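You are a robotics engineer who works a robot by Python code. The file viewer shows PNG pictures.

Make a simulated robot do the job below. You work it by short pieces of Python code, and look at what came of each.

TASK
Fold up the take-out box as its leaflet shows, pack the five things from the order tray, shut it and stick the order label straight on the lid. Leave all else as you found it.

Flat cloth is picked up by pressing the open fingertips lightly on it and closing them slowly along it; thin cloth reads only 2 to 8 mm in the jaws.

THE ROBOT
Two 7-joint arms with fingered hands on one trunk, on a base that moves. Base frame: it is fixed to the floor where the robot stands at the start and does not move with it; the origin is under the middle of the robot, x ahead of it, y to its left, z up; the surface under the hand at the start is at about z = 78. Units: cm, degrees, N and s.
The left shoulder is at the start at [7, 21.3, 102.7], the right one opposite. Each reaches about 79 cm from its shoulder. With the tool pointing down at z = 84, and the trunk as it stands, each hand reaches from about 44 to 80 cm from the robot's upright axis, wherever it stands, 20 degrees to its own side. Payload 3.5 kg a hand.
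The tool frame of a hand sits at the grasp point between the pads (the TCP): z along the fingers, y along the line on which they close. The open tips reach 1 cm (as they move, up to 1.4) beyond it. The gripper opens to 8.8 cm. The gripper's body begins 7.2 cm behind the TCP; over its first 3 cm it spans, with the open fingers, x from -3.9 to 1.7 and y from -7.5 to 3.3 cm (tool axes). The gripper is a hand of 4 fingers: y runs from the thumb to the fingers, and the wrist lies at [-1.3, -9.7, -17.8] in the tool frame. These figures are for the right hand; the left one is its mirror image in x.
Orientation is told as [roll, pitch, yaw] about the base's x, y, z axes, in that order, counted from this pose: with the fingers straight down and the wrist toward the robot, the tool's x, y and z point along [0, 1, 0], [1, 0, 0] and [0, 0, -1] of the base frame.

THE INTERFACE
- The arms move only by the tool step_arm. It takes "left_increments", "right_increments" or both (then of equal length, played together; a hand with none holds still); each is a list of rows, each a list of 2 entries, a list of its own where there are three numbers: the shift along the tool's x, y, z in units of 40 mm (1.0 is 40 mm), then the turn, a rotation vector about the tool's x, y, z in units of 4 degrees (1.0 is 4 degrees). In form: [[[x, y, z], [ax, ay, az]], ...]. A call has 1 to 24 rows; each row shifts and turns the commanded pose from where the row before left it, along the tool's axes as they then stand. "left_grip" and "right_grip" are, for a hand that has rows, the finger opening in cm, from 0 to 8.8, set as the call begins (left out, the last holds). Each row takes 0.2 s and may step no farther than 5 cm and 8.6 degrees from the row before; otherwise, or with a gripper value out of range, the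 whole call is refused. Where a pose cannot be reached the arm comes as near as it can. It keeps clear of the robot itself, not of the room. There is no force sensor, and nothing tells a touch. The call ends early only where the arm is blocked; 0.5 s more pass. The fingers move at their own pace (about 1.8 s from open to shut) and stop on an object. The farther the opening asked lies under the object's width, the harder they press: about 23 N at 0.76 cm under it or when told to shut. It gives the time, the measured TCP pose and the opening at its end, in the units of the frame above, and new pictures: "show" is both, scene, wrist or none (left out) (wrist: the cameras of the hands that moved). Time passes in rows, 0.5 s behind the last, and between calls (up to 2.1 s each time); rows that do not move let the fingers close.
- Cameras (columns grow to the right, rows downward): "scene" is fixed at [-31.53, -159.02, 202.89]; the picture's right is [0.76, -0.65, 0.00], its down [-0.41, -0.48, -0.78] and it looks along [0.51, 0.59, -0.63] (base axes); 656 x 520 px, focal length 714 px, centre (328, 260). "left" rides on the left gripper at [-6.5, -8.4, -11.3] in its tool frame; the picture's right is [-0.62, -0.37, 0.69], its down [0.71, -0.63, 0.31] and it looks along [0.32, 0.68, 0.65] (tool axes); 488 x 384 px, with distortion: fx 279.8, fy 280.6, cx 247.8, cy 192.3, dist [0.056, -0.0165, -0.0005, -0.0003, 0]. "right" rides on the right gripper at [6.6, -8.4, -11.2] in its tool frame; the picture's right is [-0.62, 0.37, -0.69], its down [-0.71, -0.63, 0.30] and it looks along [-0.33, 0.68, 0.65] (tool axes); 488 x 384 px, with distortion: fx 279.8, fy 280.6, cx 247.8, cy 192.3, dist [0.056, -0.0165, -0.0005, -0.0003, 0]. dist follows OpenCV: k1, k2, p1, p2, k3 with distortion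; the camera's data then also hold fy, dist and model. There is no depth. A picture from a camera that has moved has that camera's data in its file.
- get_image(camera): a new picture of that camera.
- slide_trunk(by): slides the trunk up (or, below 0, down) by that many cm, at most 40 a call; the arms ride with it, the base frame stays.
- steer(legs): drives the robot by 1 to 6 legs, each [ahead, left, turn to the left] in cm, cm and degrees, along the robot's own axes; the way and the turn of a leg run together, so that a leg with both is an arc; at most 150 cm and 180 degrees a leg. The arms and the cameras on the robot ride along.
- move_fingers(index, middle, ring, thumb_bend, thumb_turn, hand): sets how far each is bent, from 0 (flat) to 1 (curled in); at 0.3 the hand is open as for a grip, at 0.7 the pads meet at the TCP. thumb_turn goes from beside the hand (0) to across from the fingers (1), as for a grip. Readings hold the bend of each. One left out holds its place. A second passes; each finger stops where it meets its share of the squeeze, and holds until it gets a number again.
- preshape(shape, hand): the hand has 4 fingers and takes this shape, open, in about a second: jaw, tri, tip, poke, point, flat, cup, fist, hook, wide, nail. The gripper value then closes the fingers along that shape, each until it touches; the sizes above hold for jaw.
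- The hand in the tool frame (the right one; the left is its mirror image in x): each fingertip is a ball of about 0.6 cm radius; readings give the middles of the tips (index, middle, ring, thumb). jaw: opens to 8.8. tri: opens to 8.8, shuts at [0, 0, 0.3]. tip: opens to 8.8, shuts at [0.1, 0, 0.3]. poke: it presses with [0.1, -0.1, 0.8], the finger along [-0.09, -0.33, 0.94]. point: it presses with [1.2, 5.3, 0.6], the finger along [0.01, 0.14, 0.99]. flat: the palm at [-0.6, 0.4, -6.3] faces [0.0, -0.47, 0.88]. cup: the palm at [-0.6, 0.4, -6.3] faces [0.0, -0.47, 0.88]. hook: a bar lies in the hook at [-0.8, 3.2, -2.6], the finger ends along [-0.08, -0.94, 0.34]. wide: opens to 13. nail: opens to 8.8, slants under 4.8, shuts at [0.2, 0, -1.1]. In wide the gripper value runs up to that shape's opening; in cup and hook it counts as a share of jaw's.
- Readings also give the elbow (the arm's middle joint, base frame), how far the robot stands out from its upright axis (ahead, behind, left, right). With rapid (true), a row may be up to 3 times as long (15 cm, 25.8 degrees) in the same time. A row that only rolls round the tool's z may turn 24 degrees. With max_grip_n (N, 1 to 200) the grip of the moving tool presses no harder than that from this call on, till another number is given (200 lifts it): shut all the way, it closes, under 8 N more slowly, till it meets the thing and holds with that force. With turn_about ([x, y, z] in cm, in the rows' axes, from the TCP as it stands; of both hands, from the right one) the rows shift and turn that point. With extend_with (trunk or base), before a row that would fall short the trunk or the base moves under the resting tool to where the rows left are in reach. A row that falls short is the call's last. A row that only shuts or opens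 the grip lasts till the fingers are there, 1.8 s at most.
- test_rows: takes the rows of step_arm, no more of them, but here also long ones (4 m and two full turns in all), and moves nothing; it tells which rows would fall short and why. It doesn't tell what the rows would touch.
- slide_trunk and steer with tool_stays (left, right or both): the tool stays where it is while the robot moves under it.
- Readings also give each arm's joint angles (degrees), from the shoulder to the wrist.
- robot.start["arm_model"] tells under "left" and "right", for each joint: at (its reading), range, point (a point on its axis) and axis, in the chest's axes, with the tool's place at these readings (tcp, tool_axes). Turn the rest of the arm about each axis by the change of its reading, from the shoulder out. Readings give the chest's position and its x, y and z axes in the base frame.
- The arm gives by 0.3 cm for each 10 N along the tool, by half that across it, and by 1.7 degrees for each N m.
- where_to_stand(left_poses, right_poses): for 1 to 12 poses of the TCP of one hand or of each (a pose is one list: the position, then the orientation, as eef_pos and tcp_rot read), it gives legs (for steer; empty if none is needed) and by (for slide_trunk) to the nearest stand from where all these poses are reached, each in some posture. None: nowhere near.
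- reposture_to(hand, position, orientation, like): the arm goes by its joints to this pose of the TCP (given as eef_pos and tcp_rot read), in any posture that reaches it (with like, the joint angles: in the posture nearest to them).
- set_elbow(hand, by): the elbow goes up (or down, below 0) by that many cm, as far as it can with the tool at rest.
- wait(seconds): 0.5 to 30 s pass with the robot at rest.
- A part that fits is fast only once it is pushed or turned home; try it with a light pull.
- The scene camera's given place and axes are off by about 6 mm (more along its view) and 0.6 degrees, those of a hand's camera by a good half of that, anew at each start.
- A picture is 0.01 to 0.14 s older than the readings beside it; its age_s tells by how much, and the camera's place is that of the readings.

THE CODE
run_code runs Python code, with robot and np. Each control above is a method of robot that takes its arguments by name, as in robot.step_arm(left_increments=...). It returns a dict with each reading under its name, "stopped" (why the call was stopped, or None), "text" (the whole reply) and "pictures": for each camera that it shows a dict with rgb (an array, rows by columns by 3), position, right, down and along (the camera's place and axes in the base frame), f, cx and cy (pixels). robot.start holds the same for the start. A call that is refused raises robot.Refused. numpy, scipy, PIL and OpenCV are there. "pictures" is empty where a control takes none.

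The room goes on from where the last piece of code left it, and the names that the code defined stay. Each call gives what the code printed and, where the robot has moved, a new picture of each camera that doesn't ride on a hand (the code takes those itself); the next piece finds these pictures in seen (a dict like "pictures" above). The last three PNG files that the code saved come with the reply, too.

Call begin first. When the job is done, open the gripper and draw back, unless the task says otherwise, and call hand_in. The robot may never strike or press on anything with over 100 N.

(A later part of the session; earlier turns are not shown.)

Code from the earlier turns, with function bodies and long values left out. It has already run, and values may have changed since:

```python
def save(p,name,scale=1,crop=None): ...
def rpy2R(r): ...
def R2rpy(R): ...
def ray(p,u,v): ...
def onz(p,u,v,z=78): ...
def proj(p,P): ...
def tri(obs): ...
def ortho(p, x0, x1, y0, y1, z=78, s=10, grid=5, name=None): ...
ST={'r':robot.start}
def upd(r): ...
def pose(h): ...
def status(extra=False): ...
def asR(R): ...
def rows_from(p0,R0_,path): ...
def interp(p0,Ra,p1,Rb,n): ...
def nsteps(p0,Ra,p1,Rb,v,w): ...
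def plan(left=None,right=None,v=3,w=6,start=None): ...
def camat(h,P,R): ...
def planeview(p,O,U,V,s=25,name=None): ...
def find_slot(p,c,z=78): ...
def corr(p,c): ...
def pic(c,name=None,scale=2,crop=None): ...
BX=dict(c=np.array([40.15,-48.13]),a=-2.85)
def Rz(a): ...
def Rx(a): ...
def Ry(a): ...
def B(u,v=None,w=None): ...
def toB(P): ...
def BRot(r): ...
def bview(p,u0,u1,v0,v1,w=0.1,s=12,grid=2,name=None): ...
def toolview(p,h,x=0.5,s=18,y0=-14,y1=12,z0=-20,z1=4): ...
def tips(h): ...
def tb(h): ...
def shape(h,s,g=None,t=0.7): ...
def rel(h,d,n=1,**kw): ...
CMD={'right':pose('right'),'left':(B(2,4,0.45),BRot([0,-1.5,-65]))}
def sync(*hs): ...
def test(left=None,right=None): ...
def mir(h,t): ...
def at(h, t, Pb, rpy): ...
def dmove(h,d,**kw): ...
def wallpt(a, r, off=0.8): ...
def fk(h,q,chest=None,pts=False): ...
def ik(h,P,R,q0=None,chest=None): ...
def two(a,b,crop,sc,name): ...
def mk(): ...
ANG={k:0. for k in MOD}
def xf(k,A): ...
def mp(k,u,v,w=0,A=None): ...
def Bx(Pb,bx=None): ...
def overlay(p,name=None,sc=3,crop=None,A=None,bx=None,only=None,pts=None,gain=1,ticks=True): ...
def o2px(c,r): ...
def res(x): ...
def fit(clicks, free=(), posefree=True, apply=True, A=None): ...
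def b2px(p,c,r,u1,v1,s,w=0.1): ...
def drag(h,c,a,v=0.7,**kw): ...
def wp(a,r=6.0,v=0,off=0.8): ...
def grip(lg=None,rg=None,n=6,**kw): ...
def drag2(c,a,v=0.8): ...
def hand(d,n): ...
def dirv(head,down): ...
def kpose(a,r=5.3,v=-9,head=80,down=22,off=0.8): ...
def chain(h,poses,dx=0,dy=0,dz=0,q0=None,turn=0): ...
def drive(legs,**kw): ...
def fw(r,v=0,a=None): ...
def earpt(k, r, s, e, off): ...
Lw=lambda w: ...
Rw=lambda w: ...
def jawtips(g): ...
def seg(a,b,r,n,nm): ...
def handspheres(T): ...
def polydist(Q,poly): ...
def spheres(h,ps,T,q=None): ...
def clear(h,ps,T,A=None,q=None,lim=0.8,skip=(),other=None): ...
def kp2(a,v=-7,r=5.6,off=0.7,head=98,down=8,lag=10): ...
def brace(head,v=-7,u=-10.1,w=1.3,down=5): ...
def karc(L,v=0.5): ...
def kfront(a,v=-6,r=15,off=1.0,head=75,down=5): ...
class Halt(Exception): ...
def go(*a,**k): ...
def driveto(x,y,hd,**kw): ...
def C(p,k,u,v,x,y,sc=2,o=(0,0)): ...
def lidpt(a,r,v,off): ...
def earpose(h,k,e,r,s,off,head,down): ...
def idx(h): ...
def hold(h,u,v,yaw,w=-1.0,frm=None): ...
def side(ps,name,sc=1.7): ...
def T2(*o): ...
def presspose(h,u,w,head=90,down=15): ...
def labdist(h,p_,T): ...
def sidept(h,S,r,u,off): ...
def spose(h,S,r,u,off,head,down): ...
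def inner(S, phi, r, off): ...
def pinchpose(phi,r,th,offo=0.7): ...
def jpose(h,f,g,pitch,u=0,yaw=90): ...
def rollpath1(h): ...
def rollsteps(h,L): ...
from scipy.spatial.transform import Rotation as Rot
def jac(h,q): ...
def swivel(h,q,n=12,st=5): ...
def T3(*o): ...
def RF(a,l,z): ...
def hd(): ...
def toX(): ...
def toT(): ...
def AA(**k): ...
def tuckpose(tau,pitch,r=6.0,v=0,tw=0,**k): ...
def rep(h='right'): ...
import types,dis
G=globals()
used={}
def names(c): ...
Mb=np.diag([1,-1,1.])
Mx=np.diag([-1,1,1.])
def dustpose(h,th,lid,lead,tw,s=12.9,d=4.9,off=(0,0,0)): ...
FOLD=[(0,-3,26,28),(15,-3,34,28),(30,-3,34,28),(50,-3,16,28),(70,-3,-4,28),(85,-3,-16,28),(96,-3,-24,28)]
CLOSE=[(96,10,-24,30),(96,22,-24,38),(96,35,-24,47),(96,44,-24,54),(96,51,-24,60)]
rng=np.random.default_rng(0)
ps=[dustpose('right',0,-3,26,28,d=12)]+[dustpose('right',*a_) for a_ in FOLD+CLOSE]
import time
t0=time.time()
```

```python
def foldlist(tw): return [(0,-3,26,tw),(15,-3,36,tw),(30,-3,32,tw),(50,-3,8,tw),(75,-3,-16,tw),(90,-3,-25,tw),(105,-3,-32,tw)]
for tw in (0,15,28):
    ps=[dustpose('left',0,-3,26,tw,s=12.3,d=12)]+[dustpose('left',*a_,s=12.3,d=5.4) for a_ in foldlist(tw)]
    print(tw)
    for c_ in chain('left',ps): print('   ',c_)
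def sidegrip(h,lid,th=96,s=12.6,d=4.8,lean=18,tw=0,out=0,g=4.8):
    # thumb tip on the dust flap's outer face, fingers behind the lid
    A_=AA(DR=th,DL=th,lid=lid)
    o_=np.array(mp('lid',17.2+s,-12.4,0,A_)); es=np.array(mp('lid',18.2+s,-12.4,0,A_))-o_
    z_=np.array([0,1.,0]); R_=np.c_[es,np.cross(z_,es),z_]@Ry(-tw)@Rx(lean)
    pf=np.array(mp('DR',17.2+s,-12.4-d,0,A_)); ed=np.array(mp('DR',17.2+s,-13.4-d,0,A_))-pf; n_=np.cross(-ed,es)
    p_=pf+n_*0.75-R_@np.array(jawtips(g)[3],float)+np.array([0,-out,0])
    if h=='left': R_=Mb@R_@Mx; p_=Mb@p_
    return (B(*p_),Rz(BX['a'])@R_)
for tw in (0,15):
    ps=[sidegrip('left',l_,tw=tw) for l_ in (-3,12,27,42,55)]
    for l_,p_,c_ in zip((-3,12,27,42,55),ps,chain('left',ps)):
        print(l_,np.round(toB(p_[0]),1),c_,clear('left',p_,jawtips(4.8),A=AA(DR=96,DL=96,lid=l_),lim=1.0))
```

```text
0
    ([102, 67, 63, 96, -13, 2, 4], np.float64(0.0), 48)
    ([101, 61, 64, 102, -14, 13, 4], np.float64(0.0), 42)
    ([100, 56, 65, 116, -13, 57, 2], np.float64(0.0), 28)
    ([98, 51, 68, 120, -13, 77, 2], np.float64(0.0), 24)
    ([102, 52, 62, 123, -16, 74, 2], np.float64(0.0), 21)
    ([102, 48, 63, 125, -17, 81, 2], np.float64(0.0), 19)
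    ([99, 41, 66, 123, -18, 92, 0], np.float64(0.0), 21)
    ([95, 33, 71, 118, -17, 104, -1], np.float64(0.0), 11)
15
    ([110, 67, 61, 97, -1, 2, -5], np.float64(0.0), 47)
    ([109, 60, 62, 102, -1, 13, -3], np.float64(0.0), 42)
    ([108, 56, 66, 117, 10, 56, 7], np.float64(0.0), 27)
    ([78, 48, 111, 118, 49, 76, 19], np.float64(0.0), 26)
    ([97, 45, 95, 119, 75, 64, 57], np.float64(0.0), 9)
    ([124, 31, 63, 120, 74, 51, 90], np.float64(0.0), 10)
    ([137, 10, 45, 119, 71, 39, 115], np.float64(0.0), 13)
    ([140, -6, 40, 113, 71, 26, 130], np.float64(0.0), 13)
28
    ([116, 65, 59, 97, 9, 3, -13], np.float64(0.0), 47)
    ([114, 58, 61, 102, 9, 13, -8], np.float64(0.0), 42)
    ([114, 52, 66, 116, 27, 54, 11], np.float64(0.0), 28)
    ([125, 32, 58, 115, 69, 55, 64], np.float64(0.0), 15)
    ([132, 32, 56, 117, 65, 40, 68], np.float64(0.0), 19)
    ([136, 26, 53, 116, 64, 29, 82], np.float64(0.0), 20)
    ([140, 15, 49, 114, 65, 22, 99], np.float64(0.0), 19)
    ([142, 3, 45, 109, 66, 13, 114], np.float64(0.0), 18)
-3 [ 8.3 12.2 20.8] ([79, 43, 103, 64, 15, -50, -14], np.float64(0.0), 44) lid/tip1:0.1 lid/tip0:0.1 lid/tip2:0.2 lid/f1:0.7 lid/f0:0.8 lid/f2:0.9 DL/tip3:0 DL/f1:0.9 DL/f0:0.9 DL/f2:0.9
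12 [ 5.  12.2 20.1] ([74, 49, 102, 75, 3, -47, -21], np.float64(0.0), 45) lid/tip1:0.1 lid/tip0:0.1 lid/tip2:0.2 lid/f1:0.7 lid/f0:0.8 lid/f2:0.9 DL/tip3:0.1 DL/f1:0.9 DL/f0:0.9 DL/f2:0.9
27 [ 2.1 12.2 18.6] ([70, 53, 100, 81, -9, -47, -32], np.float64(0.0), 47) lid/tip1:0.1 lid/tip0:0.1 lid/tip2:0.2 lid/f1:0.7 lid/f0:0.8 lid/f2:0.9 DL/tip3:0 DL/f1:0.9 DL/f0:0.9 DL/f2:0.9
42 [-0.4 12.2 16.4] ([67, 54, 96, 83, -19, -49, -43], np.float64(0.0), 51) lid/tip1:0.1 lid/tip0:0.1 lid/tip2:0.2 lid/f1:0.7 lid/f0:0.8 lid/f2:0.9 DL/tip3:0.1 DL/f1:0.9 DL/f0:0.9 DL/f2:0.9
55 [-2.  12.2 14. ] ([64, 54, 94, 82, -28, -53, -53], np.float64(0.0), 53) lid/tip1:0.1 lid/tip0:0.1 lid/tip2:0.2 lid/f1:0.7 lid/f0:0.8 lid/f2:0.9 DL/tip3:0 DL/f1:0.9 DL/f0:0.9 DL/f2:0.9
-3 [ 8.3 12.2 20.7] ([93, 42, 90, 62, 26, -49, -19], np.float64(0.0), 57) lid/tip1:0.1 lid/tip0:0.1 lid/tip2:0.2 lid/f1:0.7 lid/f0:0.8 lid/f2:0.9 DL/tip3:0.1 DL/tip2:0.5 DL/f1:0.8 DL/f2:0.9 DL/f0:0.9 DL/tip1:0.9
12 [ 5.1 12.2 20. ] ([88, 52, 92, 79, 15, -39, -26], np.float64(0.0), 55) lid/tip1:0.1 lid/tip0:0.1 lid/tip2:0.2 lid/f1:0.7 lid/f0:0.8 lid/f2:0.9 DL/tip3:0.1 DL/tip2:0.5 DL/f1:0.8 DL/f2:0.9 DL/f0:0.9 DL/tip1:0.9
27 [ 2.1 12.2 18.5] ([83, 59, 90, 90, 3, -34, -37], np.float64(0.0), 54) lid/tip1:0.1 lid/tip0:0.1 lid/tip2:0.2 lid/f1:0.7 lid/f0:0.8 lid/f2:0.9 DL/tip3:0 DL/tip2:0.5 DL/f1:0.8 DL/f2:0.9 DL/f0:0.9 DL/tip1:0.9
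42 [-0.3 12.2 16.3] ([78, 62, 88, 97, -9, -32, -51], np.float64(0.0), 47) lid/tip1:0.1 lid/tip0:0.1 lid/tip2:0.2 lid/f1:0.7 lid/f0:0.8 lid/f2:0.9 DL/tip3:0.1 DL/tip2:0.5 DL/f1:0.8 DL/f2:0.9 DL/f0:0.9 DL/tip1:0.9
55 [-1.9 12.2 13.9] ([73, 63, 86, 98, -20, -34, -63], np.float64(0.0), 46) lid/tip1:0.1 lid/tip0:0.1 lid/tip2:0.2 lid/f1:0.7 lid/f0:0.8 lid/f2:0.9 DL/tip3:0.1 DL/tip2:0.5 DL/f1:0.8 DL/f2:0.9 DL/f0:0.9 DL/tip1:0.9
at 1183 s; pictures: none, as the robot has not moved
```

```python
sync()
shape('left','jaw',4.5)
DP=lambda h,a_,d=5.4: dustpose(h,*a_,s=12.3,d=d)
st={h:DP(h,(0,-3,26,0),13) for h in ('left','right')}
go(right=(B(-6,-22,27),CMD['right'][1]),v=1.5)
mid={h:(st[h][0]+B(-6,3*(1 if h=='left' else -1),2)-B(0,0,0),st[h][1]) for h in st}
print(test(left=[mid['left'],st['left']],right=[mid['right'],st['right']]))
go(left=[mid['left'],st['left']],right=[mid['right'],st['right']],v=1.5)
FL=foldlist(0)
print(test(left=[DP('left',a_) for a_ in FL[:5]],right=[DP('right',a_) for a_ in FL[:5]]))
print(test(left=[DP('left',a_) for a_ in FL]),test(right=[DP('right',a_) for a_ in FL]))
p1=pic('left'); p2=pic('right')
overlay(p1,'l.png',sc=2,gain=1.3); overlay(p2,'r.png',sc=2,gain=1.3)
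```

```text
right B [ -6.25 -21.97  26.87] [ 93.4 -81.  -58.5] err [-0.25  0.03 -0.13] 0.1 op 4.45 J [76, 77, 69, 129, -67, -1, -108]
every row is in reach
True
left B [10.29 25.82 20.42] [-88.1   3.3  25.9] err [0.32 0.15 0.04] 0.4 op 4.51 J [114, 64, 44, 95, -21, 1, 10]
right B [  9.9  -25.73  20.33] [ 88.4   3.7 -26. ] err [-0.07 -0.06 -0.05] 0.2 op 4.45 J [92, 68, 76, 96, -9, 0, 2]
every row is in reach
True
every row is in reach
every row is in reach
True True
at 1196 s; pictures: scene, l.png, r.png
```

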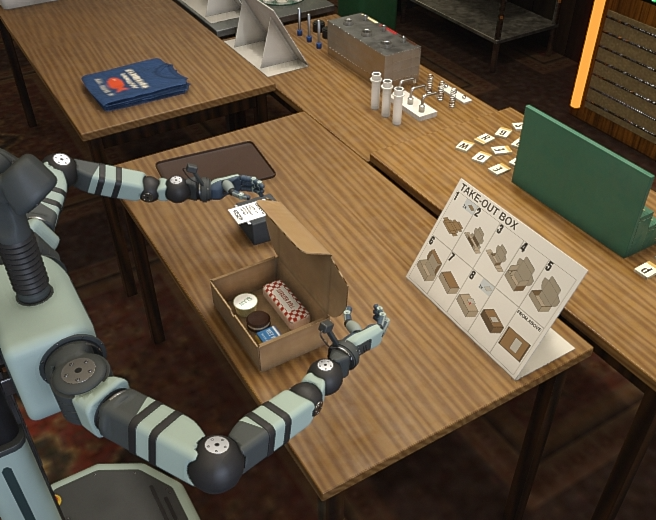

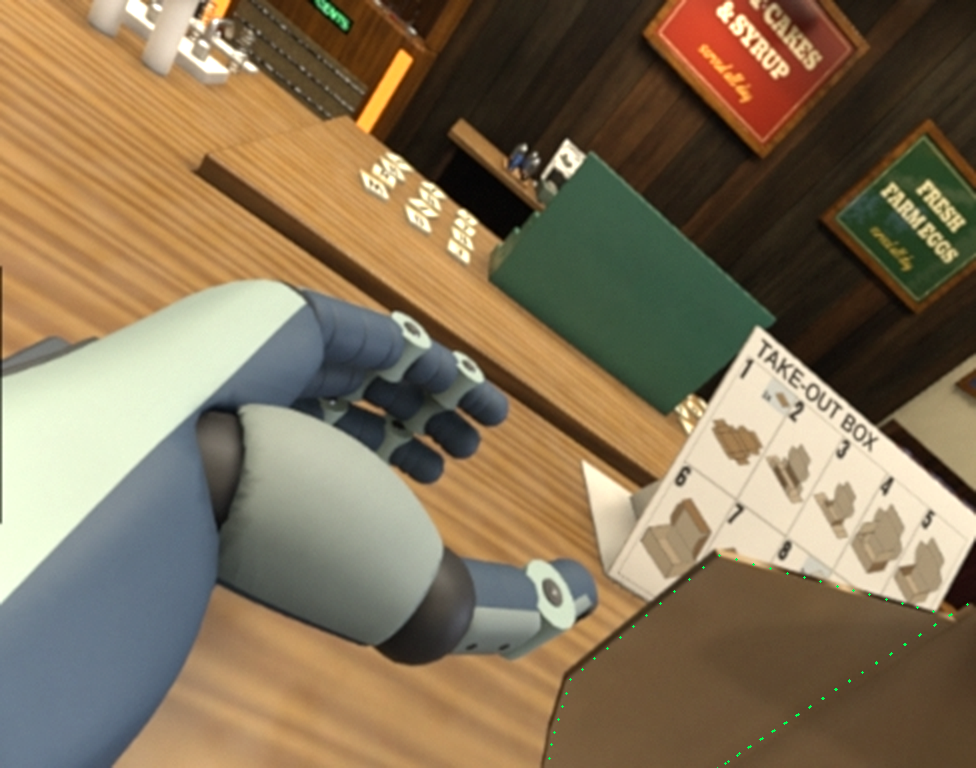

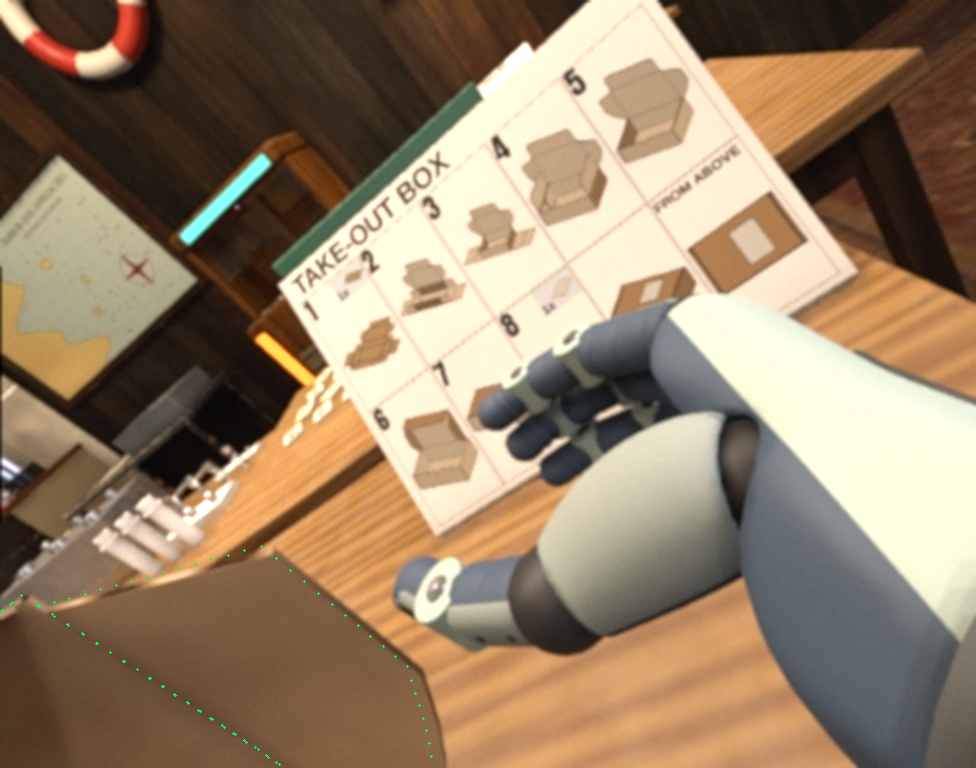

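```python
def both(a_,d=5.4,**k): go(left=DP('left',a_,d),right=DP('right',a_,d),**k)
def err2():
    print([ (np.round(toB(pose(h)[0])-toB(CMD[h][0]),2).tolist(), round(float(np.degrees(Rot.from_matrix(pose(h)[1].T@CMD[h][1]).magnitude())),1), ST['r'][h+'_opening']) for h in ('left','right')])
both(FL[0],v=0.8,touch=True)
grip(0,0,n=8,max_grip_n=25)
print(tb('left'),tb('right'))
for a_ in [(10,-3,34,0),(20,-3,38,0),(32,-3,36,0)]:
    both(a_,v=0.3,w=2,touch=True,quiet=True); err2()
p1=pic('left'); p2=pic('right')
A1=AA(DL=32,DR=32)
overlay(p1,'l.png',sc=2,gain=1.3,A=A1); overlay(p2,'r.png',sc=2,gain=1.3,A=A1)
```

```text
left B [ 9.97 18.12 20.35] [-88.3   3.7  25.9] err [ 0.    0.05 -0.03] 0.2 op 4.51 J [110, 57, 46, 101, -23, 14, 9]
right B [  9.99 -18.13  20.46] [ 88.4   3.8 -26. ] err [ 0.02 -0.06  0.08] 0.3 op 4.45 J [91, 61, 75, 102, -11, 13, 0]
open 0.0 0.0 None
[[10.48 17.8  20.86]
 [10.4  17.9  19.59]
 [10.14 18.21 18.11]
 [ 9.47 17.54 20.48]] [[ 10.1  -17.83  20.95]
 [  9.98 -17.91  19.62]
 [  9.79 -18.15  18.12]
 [  9.07 -17.53  20.67]]
[([-0.21, -0.14, 0.07], 0.6, 0.0), ([-0.07, 0.15, 0.03], 0.6, 0.0)]
[([-0.05, -0.34, 0.06], 1.0, 0.0), ([-0.24, 0.2, 0.04], 1.2, 0.0)]
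[([0.06, -0.34, 0.08], 0.7, 0.0), ([-0.02, 0.21, 0.0], 1.1, 0.0)]
at 1208 s; pictures: scene, l.png, r.png
```

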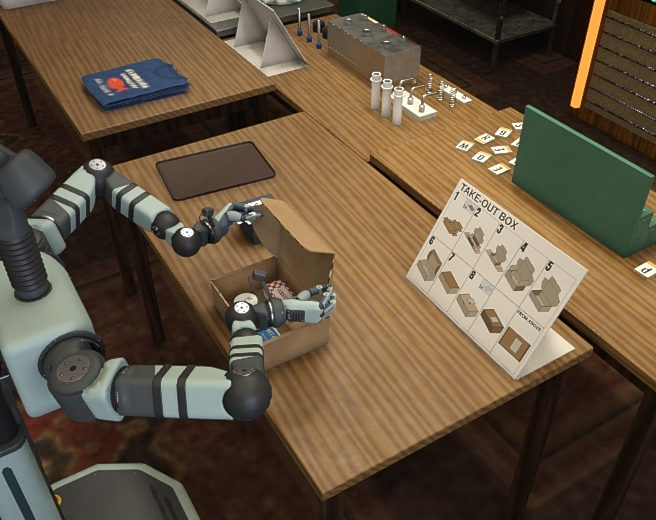

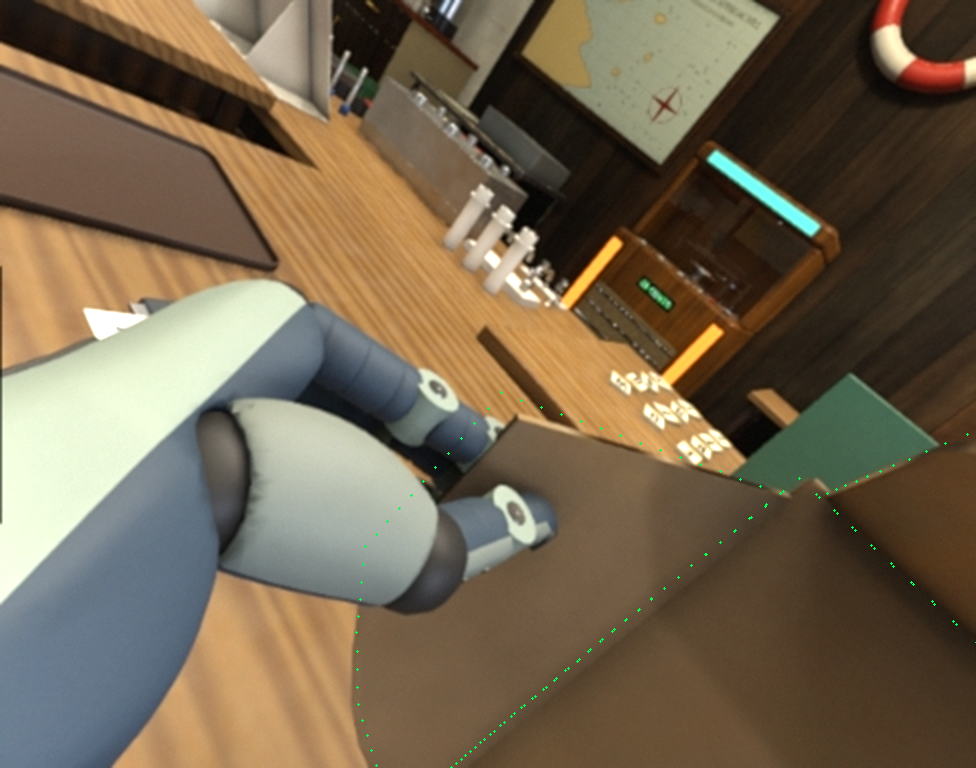

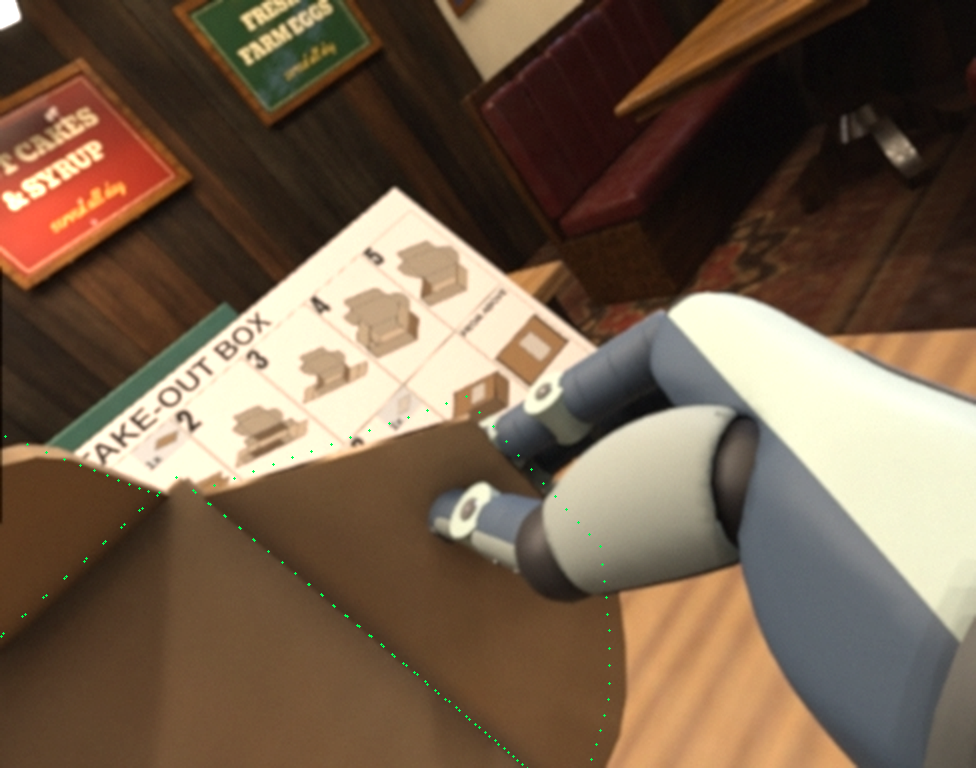

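```python
grip(0,0,n=2,max_grip_n=10)
for a_ in [(50,-3,14,0),(63,-3,0,0),(76,-3,-12,0)]:
    both(a_,v=0.4,w=2.5,touch=True,quiet=True); err2()
p1=pic('left'); p2=pic('right')
A1=AA(DL=76,DR=76)
overlay(p1,'l.png',sc=2,gain=1.3,A=A1); overlay(p2,'r.png',sc=2,gain=1.3,A=A1)
```

```text
open 0.0 0.0 None
[([0.09, 0.07, 0.0], 0.4, 0.0), ([0.11, 0.03, -0.13], 0.2, 0.0)]
[([0.06, 0.07, -0.0], 0.5, 0.0), ([-0.08, -0.1, -0.18], 0.4, 0.0)]
[([0.14, 0.08, -0.01], 0.3, 0.0), ([-0.02, -0.13, -0.08], 0.3, 0.0)]
at 1213 s; pictures: scene, l.png, r.png
```

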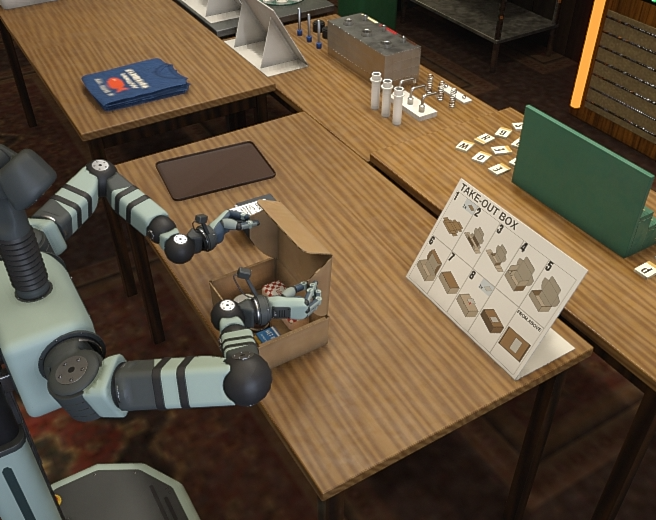

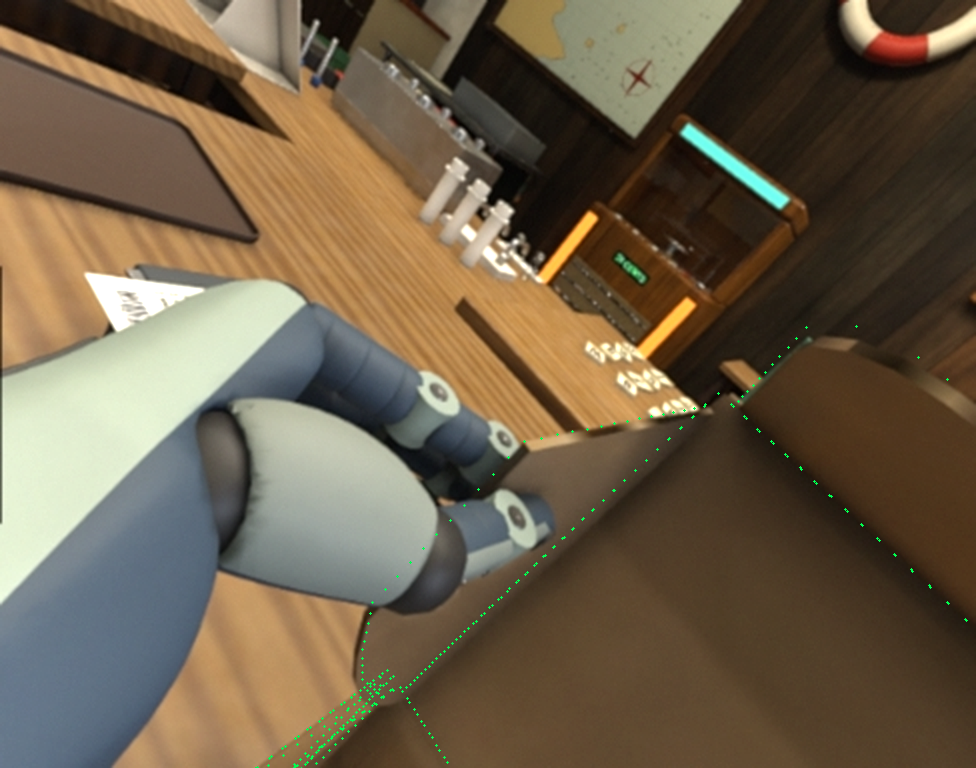

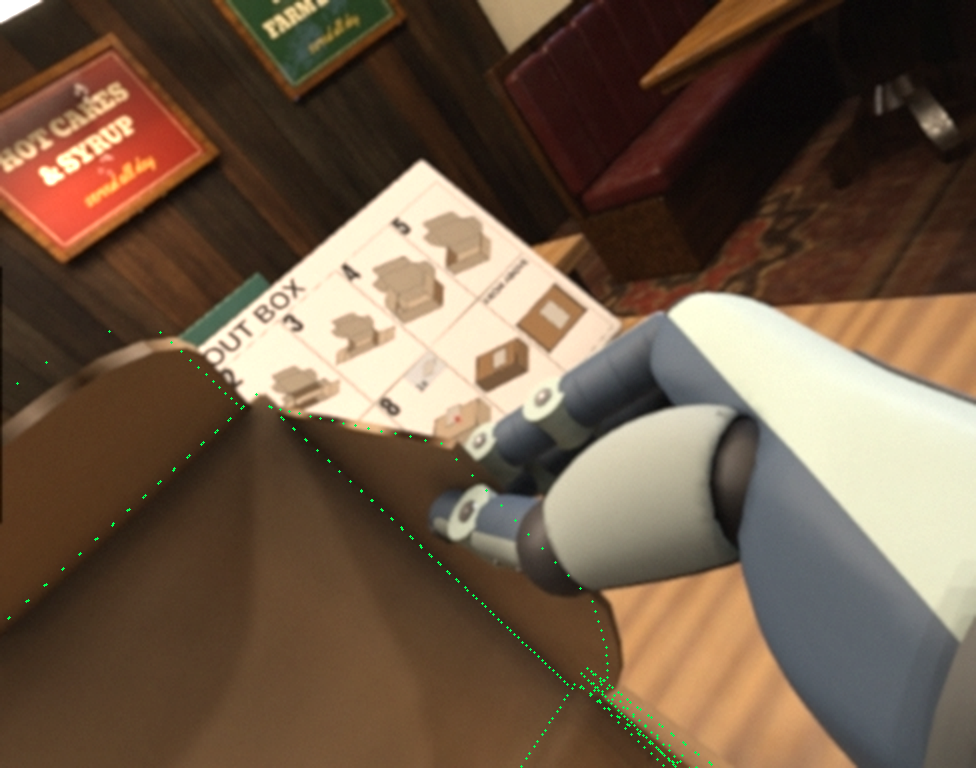

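```python
OV=[(90,-3,-22,0),(107,-3,-31,0)]; BK=[(90,-3,-22,0),(72,-3,-12,0)]
for h in ('right','left'):
    print(test(**{h:[DP(h,a_) for a_ in OV]}))
    go(**{h:[DP(h,a_) for a_ in OV]},v=0.4,w=2.5,touch=True); err2()
    overlay(pic(h),h[0]+'.png',sc=1,gain=1.3,A=AA(DL=107,DR=107))
    go(**{h:[DP(h,a_) for a_ in BK]},v=0.4,w=2.5,touch=True); err2()
grip(4.0,4.0,n=5)
go(left=DP('left',(70,-3,-12,0),11),right=DP('right',(70,-3,-12,0),11),v=0.8)
p1=pic('left'); p2=pic('right')
A1=AA(DL=70,DR=70)
overlay(p1,'l2.png',sc=2,gain=1.3,A=A1); overlay(p2,'r2.png',sc=2,gain=1.3,A=A1)
```

```text
every row is in reach
True
right B [  4.57 -10.96  20.66] [ 85.8   1.1 -76.7] err [-0.09 -0.07 -0.09] 0.7 op 0.0 J [100, 26, 61, 115, -32, 109, -7]
[([0.1, 0.03, -0.01], 0.3, 0.0), ([-0.09, -0.07, -0.09], 0.7, 0.0)]
right B [  4.66 -14.24  20.63] [ 86.2   2.  -60.4] err [-0.06 -0.02 -0.12] 0.5 op 0.0 J [104, 43, 55, 124, -33, 83, -7]
[([0.07, 0.11, -0.05], 0.3, 0.0), ([-0.06, -0.02, -0.12], 0.5, 0.0)]
every row is in reach
True
left B [ 4.61 11.1  20.86] [-86.    1.3  76.6] err [-0.05  0.2   0.11] 0.7 op 0.0 J [90, 33, 78, 117, -6, 108, 4]
[([-0.05, 0.2, 0.11], 0.7, 0.0), ([-0.03, 0.01, -0.03], 0.6, 0.0)]
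left B [ 4.87 14.18 20.71] [-86.5   2.3  60.4] err [ 0.16 -0.04 -0.04] 0.5 op 0.0 J [104, 48, 63, 125, -2, 82, 16]
[([0.16, -0.04, -0.04], 0.5, 0.0), ([-0.01, 0.03, -0.01], 0.5, 0.0)]
open 4.01 3.94 None
left B [-0.42 16.23 21.08] [-86.9   2.4  58. ] err [ 0.04 -0.09 -0.03] 0.4 op 4.01 J [122, 50, 44, 137, 4, 83, 32]
right B [ -0.39 -16.26  21.13] [ 86.5   2.4 -57.9] err [0.08 0.06 0.02] 0.3 op 3.94 J [130, 38, 25, 136, -30, 84, 16]
at 1228 s; pictures: scene, l.png, l2.png, r2.png
```

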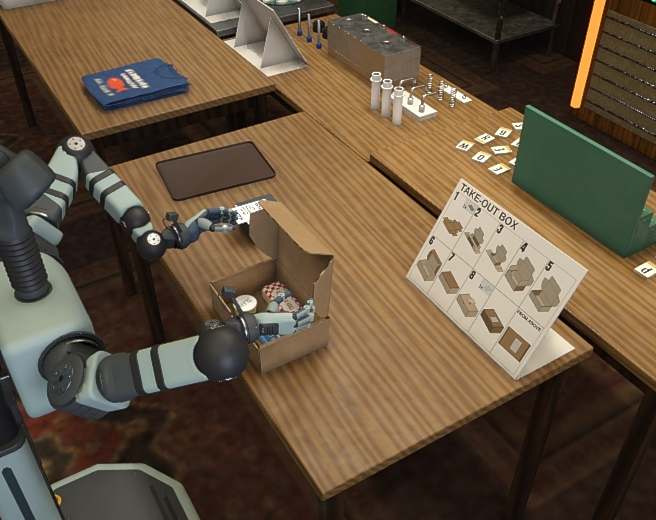

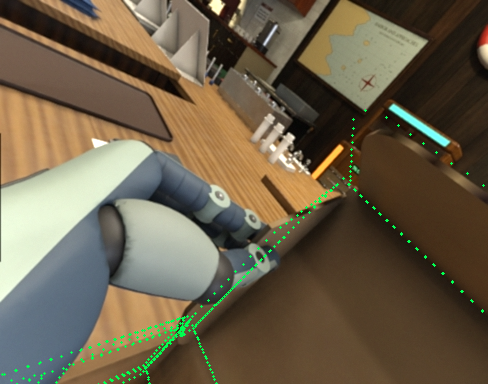

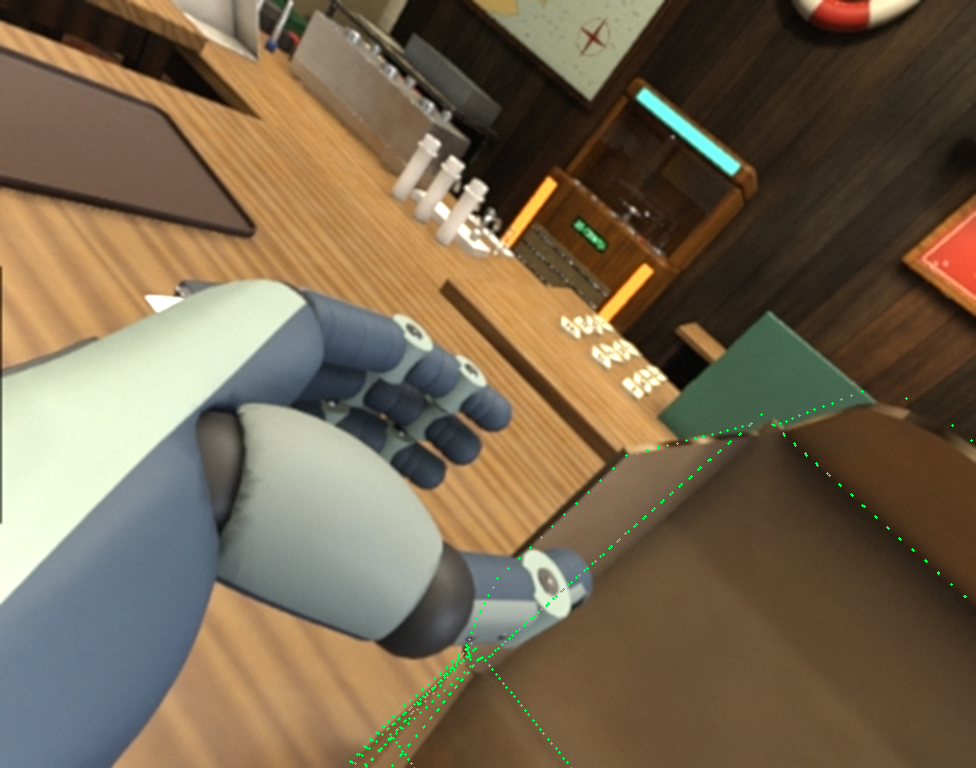

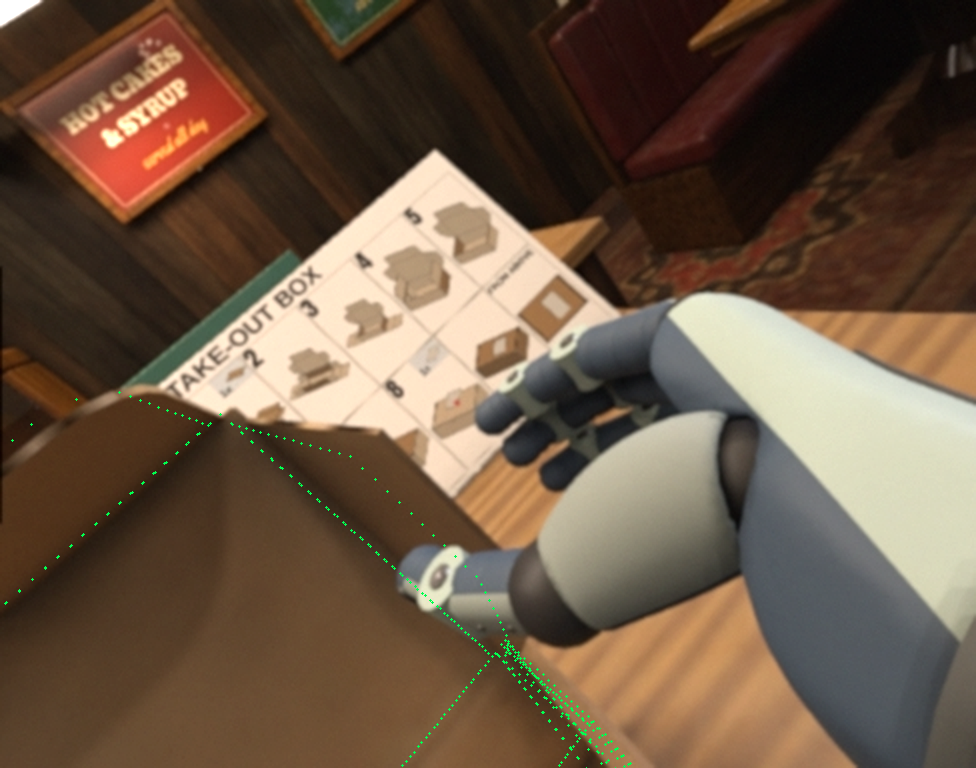

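```python
go(left=(B(-3,23,22),CMD['left'][1]),right=(B(-3,-23,22),CMD['right'][1]),v=1.5)
L1=[(B(-10,25,25),BRot([0,-22,-58]))]; R1=[(B(-10,-25,25),BRot([0,-22,58]))]
print(test(left=L1,right=R1))
go(left=L1,right=R1,v=1.5,lg=4.8,rg=4.8)
p1=pic('left'); p2=pic('right')
ANG.update(DL=67,DR=62)
overlay(p1,'l.png',sc=3,gain=1.3); overlay(p2,'r.png',sc=3,gain=1.3)
```

```text
left B [-3.04 22.88 22.18] [-87.    2.6  58.1] err [-0.04 -0.12  0.18] 0.5 op 4.01 J [149, 11, 8, 143, 40, 78, 116]
right B [ -3.05 -22.8   21.91] [ 86.5   2.3 -58.3] err [-0.05  0.2  -0.09] 0.3 op 3.94 J [149, -11, -13, 143, -10, 78, 96]
left hand would fall short: row 1, 2, 3 (row 1: the arm would meet the robot's body; short by 1.8 cm and 29.0 degrees; another posture of the arm reaches the last pose; with extend_with the robot looks for a place from which the rows are in reach)
right hand would fall short: row 1, 2, 3 (row 1: the arm would meet the robot's body; short by 1.6 cm and 26.0 degrees; another posture of the arm reaches the last pose; with extend_with the robot looks for a place from which the rows are in reach)
False
STOPPED None ["left hand out of reach, approached as far as the arm can: row 3 (row 3: the arm would meet the robot's body; short by 0.4 cm and 6.0 degrees)", "right hand out of reach, approached as far as the arm can: row 3 (row 3: the arm would meet the robot's body; short by 0.2 cm and 3.0 degrees)"]
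left B [-3.59 22.9  22.41] [-83.4  -6.2  50.8] err [ 6.41 -2.1  -2.59] 111.6 op 4.72 J [141, -5, -2, 142, 59, 90, 145]
right B [ -3.87 -23.24  22.25] [ 81.9  -8.2 -48.6] err [ 6.13  1.76 -2.75] 108.4 op 4.66 J [140, -14, -8, 142, 52, 92, 146]
Traceback (most recent call last):
  File "code170", line 4, in <module>
    go(left=L1,right=R1,v=1.5,lg=4.8,rg=4.8)
    ~~^^^^^^^^^^^^^^^^^^^^^^^^^^^^^^^^^^^^^^
  File "code64", line 6, in go
    if not ST['ok']: raise Halt('move stopped')
                     ^^^^^^^^^^^^^^^^^^^^^^^^^^
Halt: move stopped
at 1232 s; pictures: scene
```

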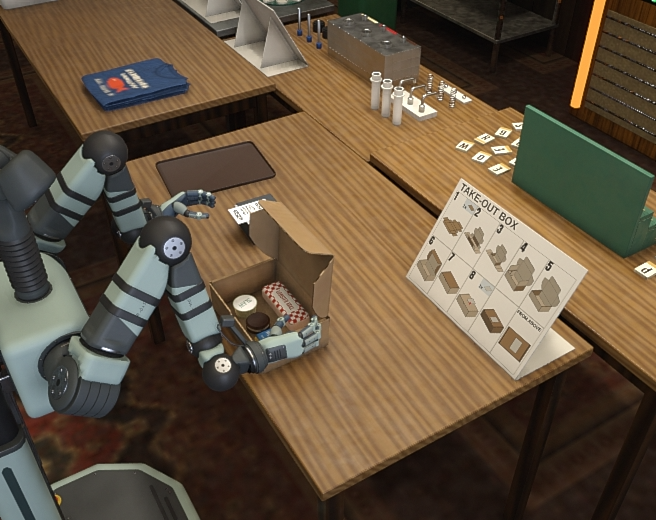

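```python
sync()
drive([[-28,0,0]]); sync()
for h,sg in (('left',1),('right',-1)):
    P_=B(-34,sg*28,25); R_=BRot([0,-22,-sg*58])
    r=robot.reposture_to(hand=h,position=[float(x) for x in P_],orientation=[float(x) for x in R2rpy(R_)],like=[110,70,75,110,20,-30,-60]); upd(r); print(r['stopped'])
sync(); status()
```

```text
[-41.85, -40.0, -9.2] None
None
None
l [10.8, -19.81, 103.18] [-0.3, -21.8, -66.8] op 4.73 J [136.8, 74.9, 66.9, 98.5, 50.1, -40.4, -98.0] el [-18.86, 5.88, 111.39]
r [1.96, -75.2, 103.24] [-0.1, -22.0, 48.9] op 4.66 J [137.5, 73.8, 65.0, 98.3, 47.8, -40.8, -97.4] el [-35.06, -90.51, 111.59]
t 1244.4 base [-41.86, -40.0, -9.2] chest [-41.55, -39.9, 104.6] stopped None
at 1244 s; pictures: scene
```

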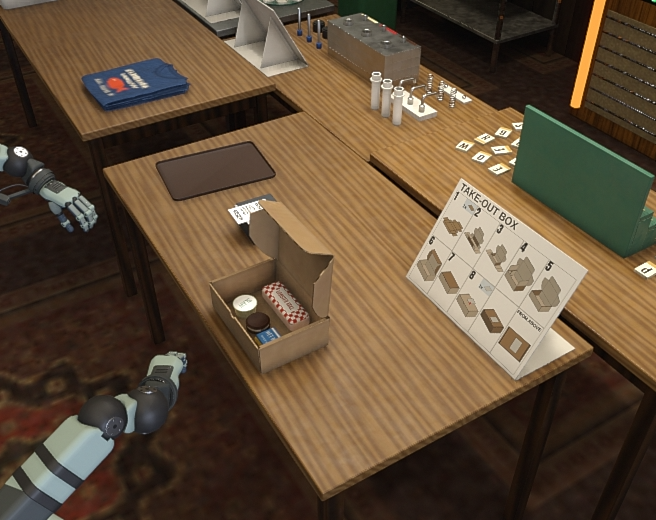

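```python
p=B(-54,0,0); driveto(p[0],p[1],BX['a']); sync()
go(left=(B(-9,26,25),BRot([0,-22,-58])),right=(B(-9,-26,25),BRot([0,-22,58])),v=1.5)
p1=pic('left'); p2=pic('right')
ANG.update(DL=67,DR=62)
overlay(p1,'l.png',sc=3,gain=1.3); overlay(p2,'r.png',sc=3,gain=1.3)
```

```text
[-13.2, -44.6, -9.6] None
left B [-8.71 26.26 24.93] [ -0.3 -21.8 -57.9] err [ 0.29  0.26 -0.07] 0.3 op 4.73 J [140, 81, 69, 110, 53, -37, -93]
right B [ -8.8  -25.89  24.84] [  0.  -22.   57.8] err [ 0.2   0.11 -0.16] 0.2 op 4.64 J [141, 80, 67, 110, 50, -37, -92]
at 1248 s; pictures: scene, l.png, r.png
```

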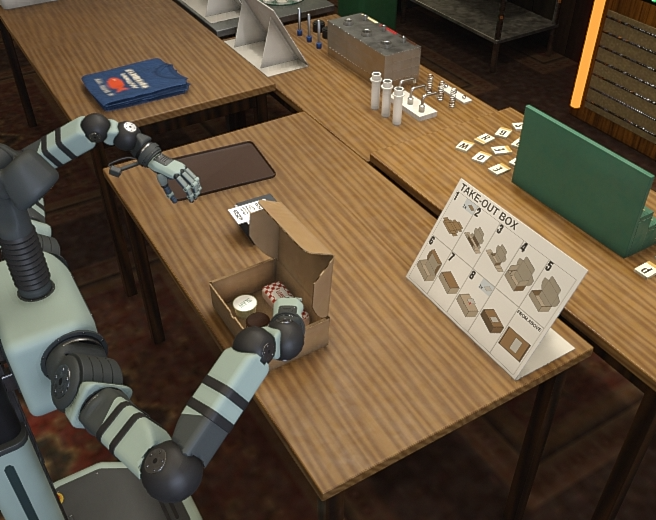

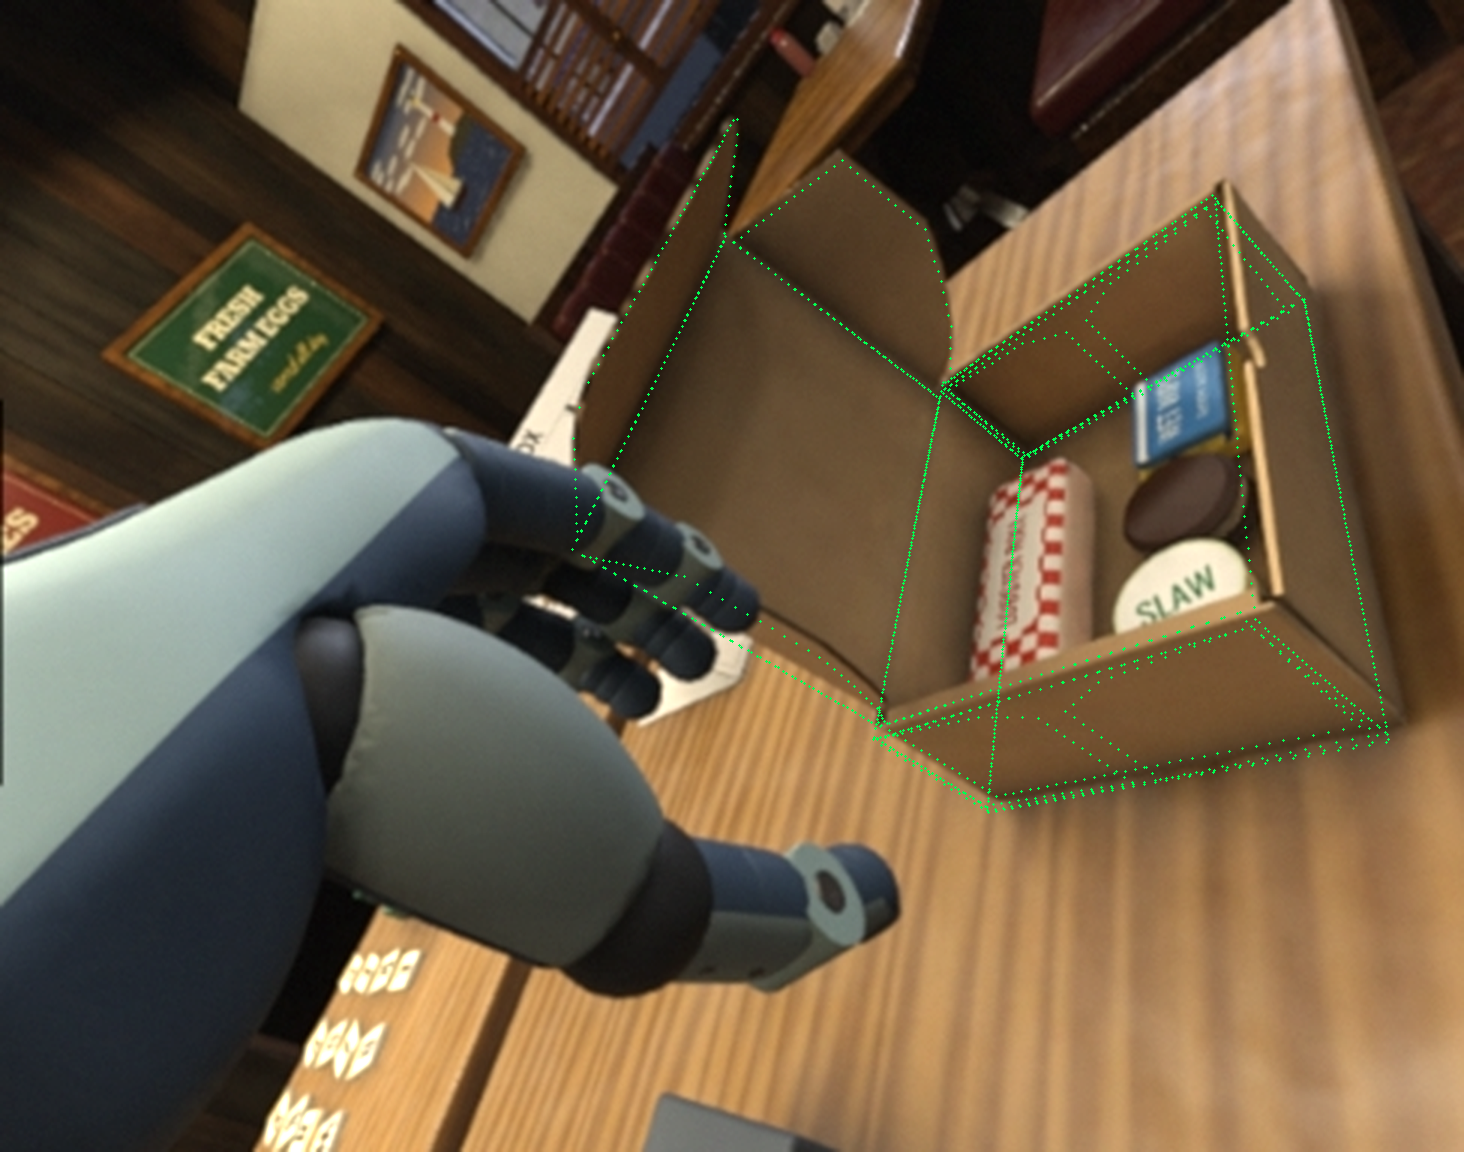

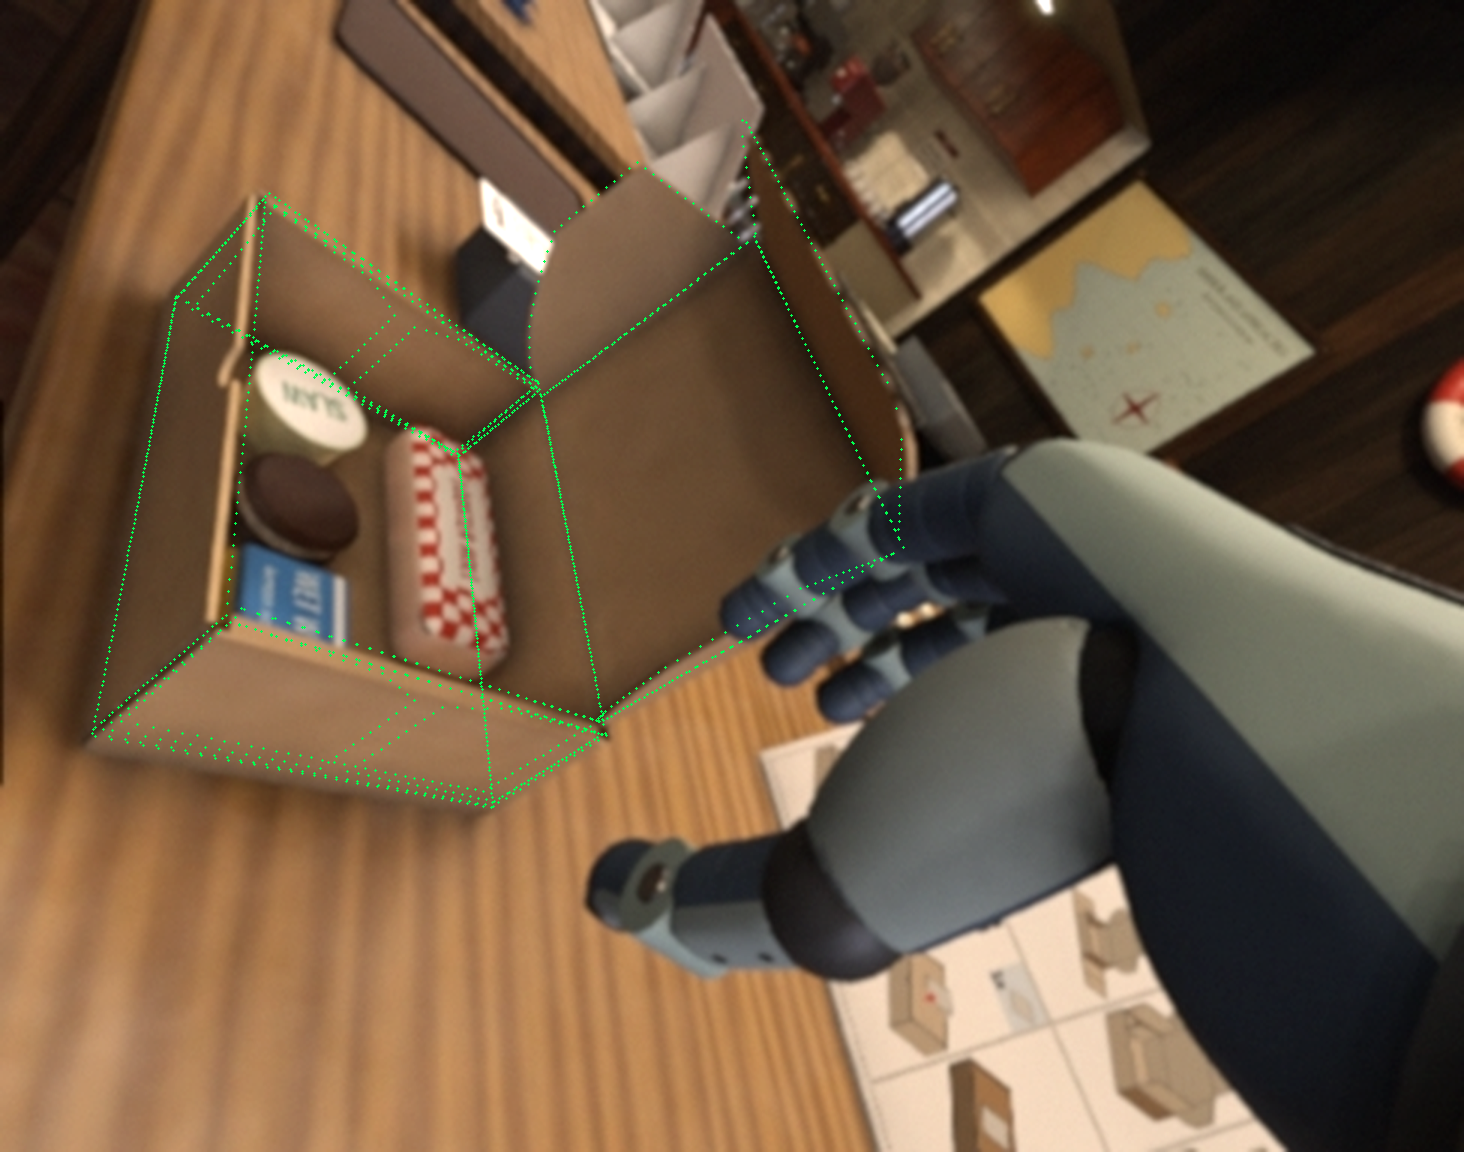

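```python
cl=[C(p1,'floor',-9.1,13.3,1405,720,3),C(p1,'floor',-9.1,-13.3,1306,281,3),C(p1,'floor',9.1,13.3,993,800,3),C(p1,'DR',31.4,-19.6,842,152,3),C(p1,'lid',34.6,-12.4,729,234,3),C(p1,'T',42.1,-11.2,735,118,3),
C(p2,'floor',-9.1,-13.3,86,745,3),C(p2,'floor',9.1,-13.3,492,812,3),C(p2,'floor',-9.1,13.3,168,297,3),C(p2,'DL',31.4,19.6,636,160,3),C(p2,'lid',34.6,12.4,752,238,3),C(p2,'T',42.1,11.2,745,120,3)]
print(BX)
fit(cl,free=('lid','DL','DR','T'))
print(BX,ANG)
overlay(p1,'l.png',sc=3,gain=1.3); overlay(p2,'r.png',sc=3,gain=1.3)
```

```text
{'c': array([ 39.95, -52.75]), 'a': -9}
{'c': array([ 39.56, -53.2 ]), 'a': np.float64(-8.363576149906429)} {'lid': np.float64(-3.9), 'DL': np.float64(65.5), 'DR': np.float64(62.3), 'T': np.float64(65.6)} res [-1.9  0.1 -0.3  2.9  0.1  0.3 -0.5  1.1 -1.1 -0.4 -0.1 -1.4 -1.2  0.6 -0.7 -0.2 -1.4 -0.1 -0.  -0.   0.2 -0.2 -0.3  0.2]
{'c': array([ 39.56, -53.2 ]), 'a': np.float64(-8.363576149906429)} {'floor': 0.0, 'F': 90, 'K': 89, 'lid': np.float64(-3.882046870011039), 'T': np.float64(65.62902964800053), 'eFL': 88, 'eKL': 88, 'SL': 90, 'rL': 90, 'IL': 90, 'DL': np.float64(65.49520264145883), 'eFR': 90, 'eKR': 90, 'SR': 90, 'rR': 90, 'IR': 90, 'DR': np.float64(62.29332812784777)}
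at 1248 s; pictures: l.png, r.png
```

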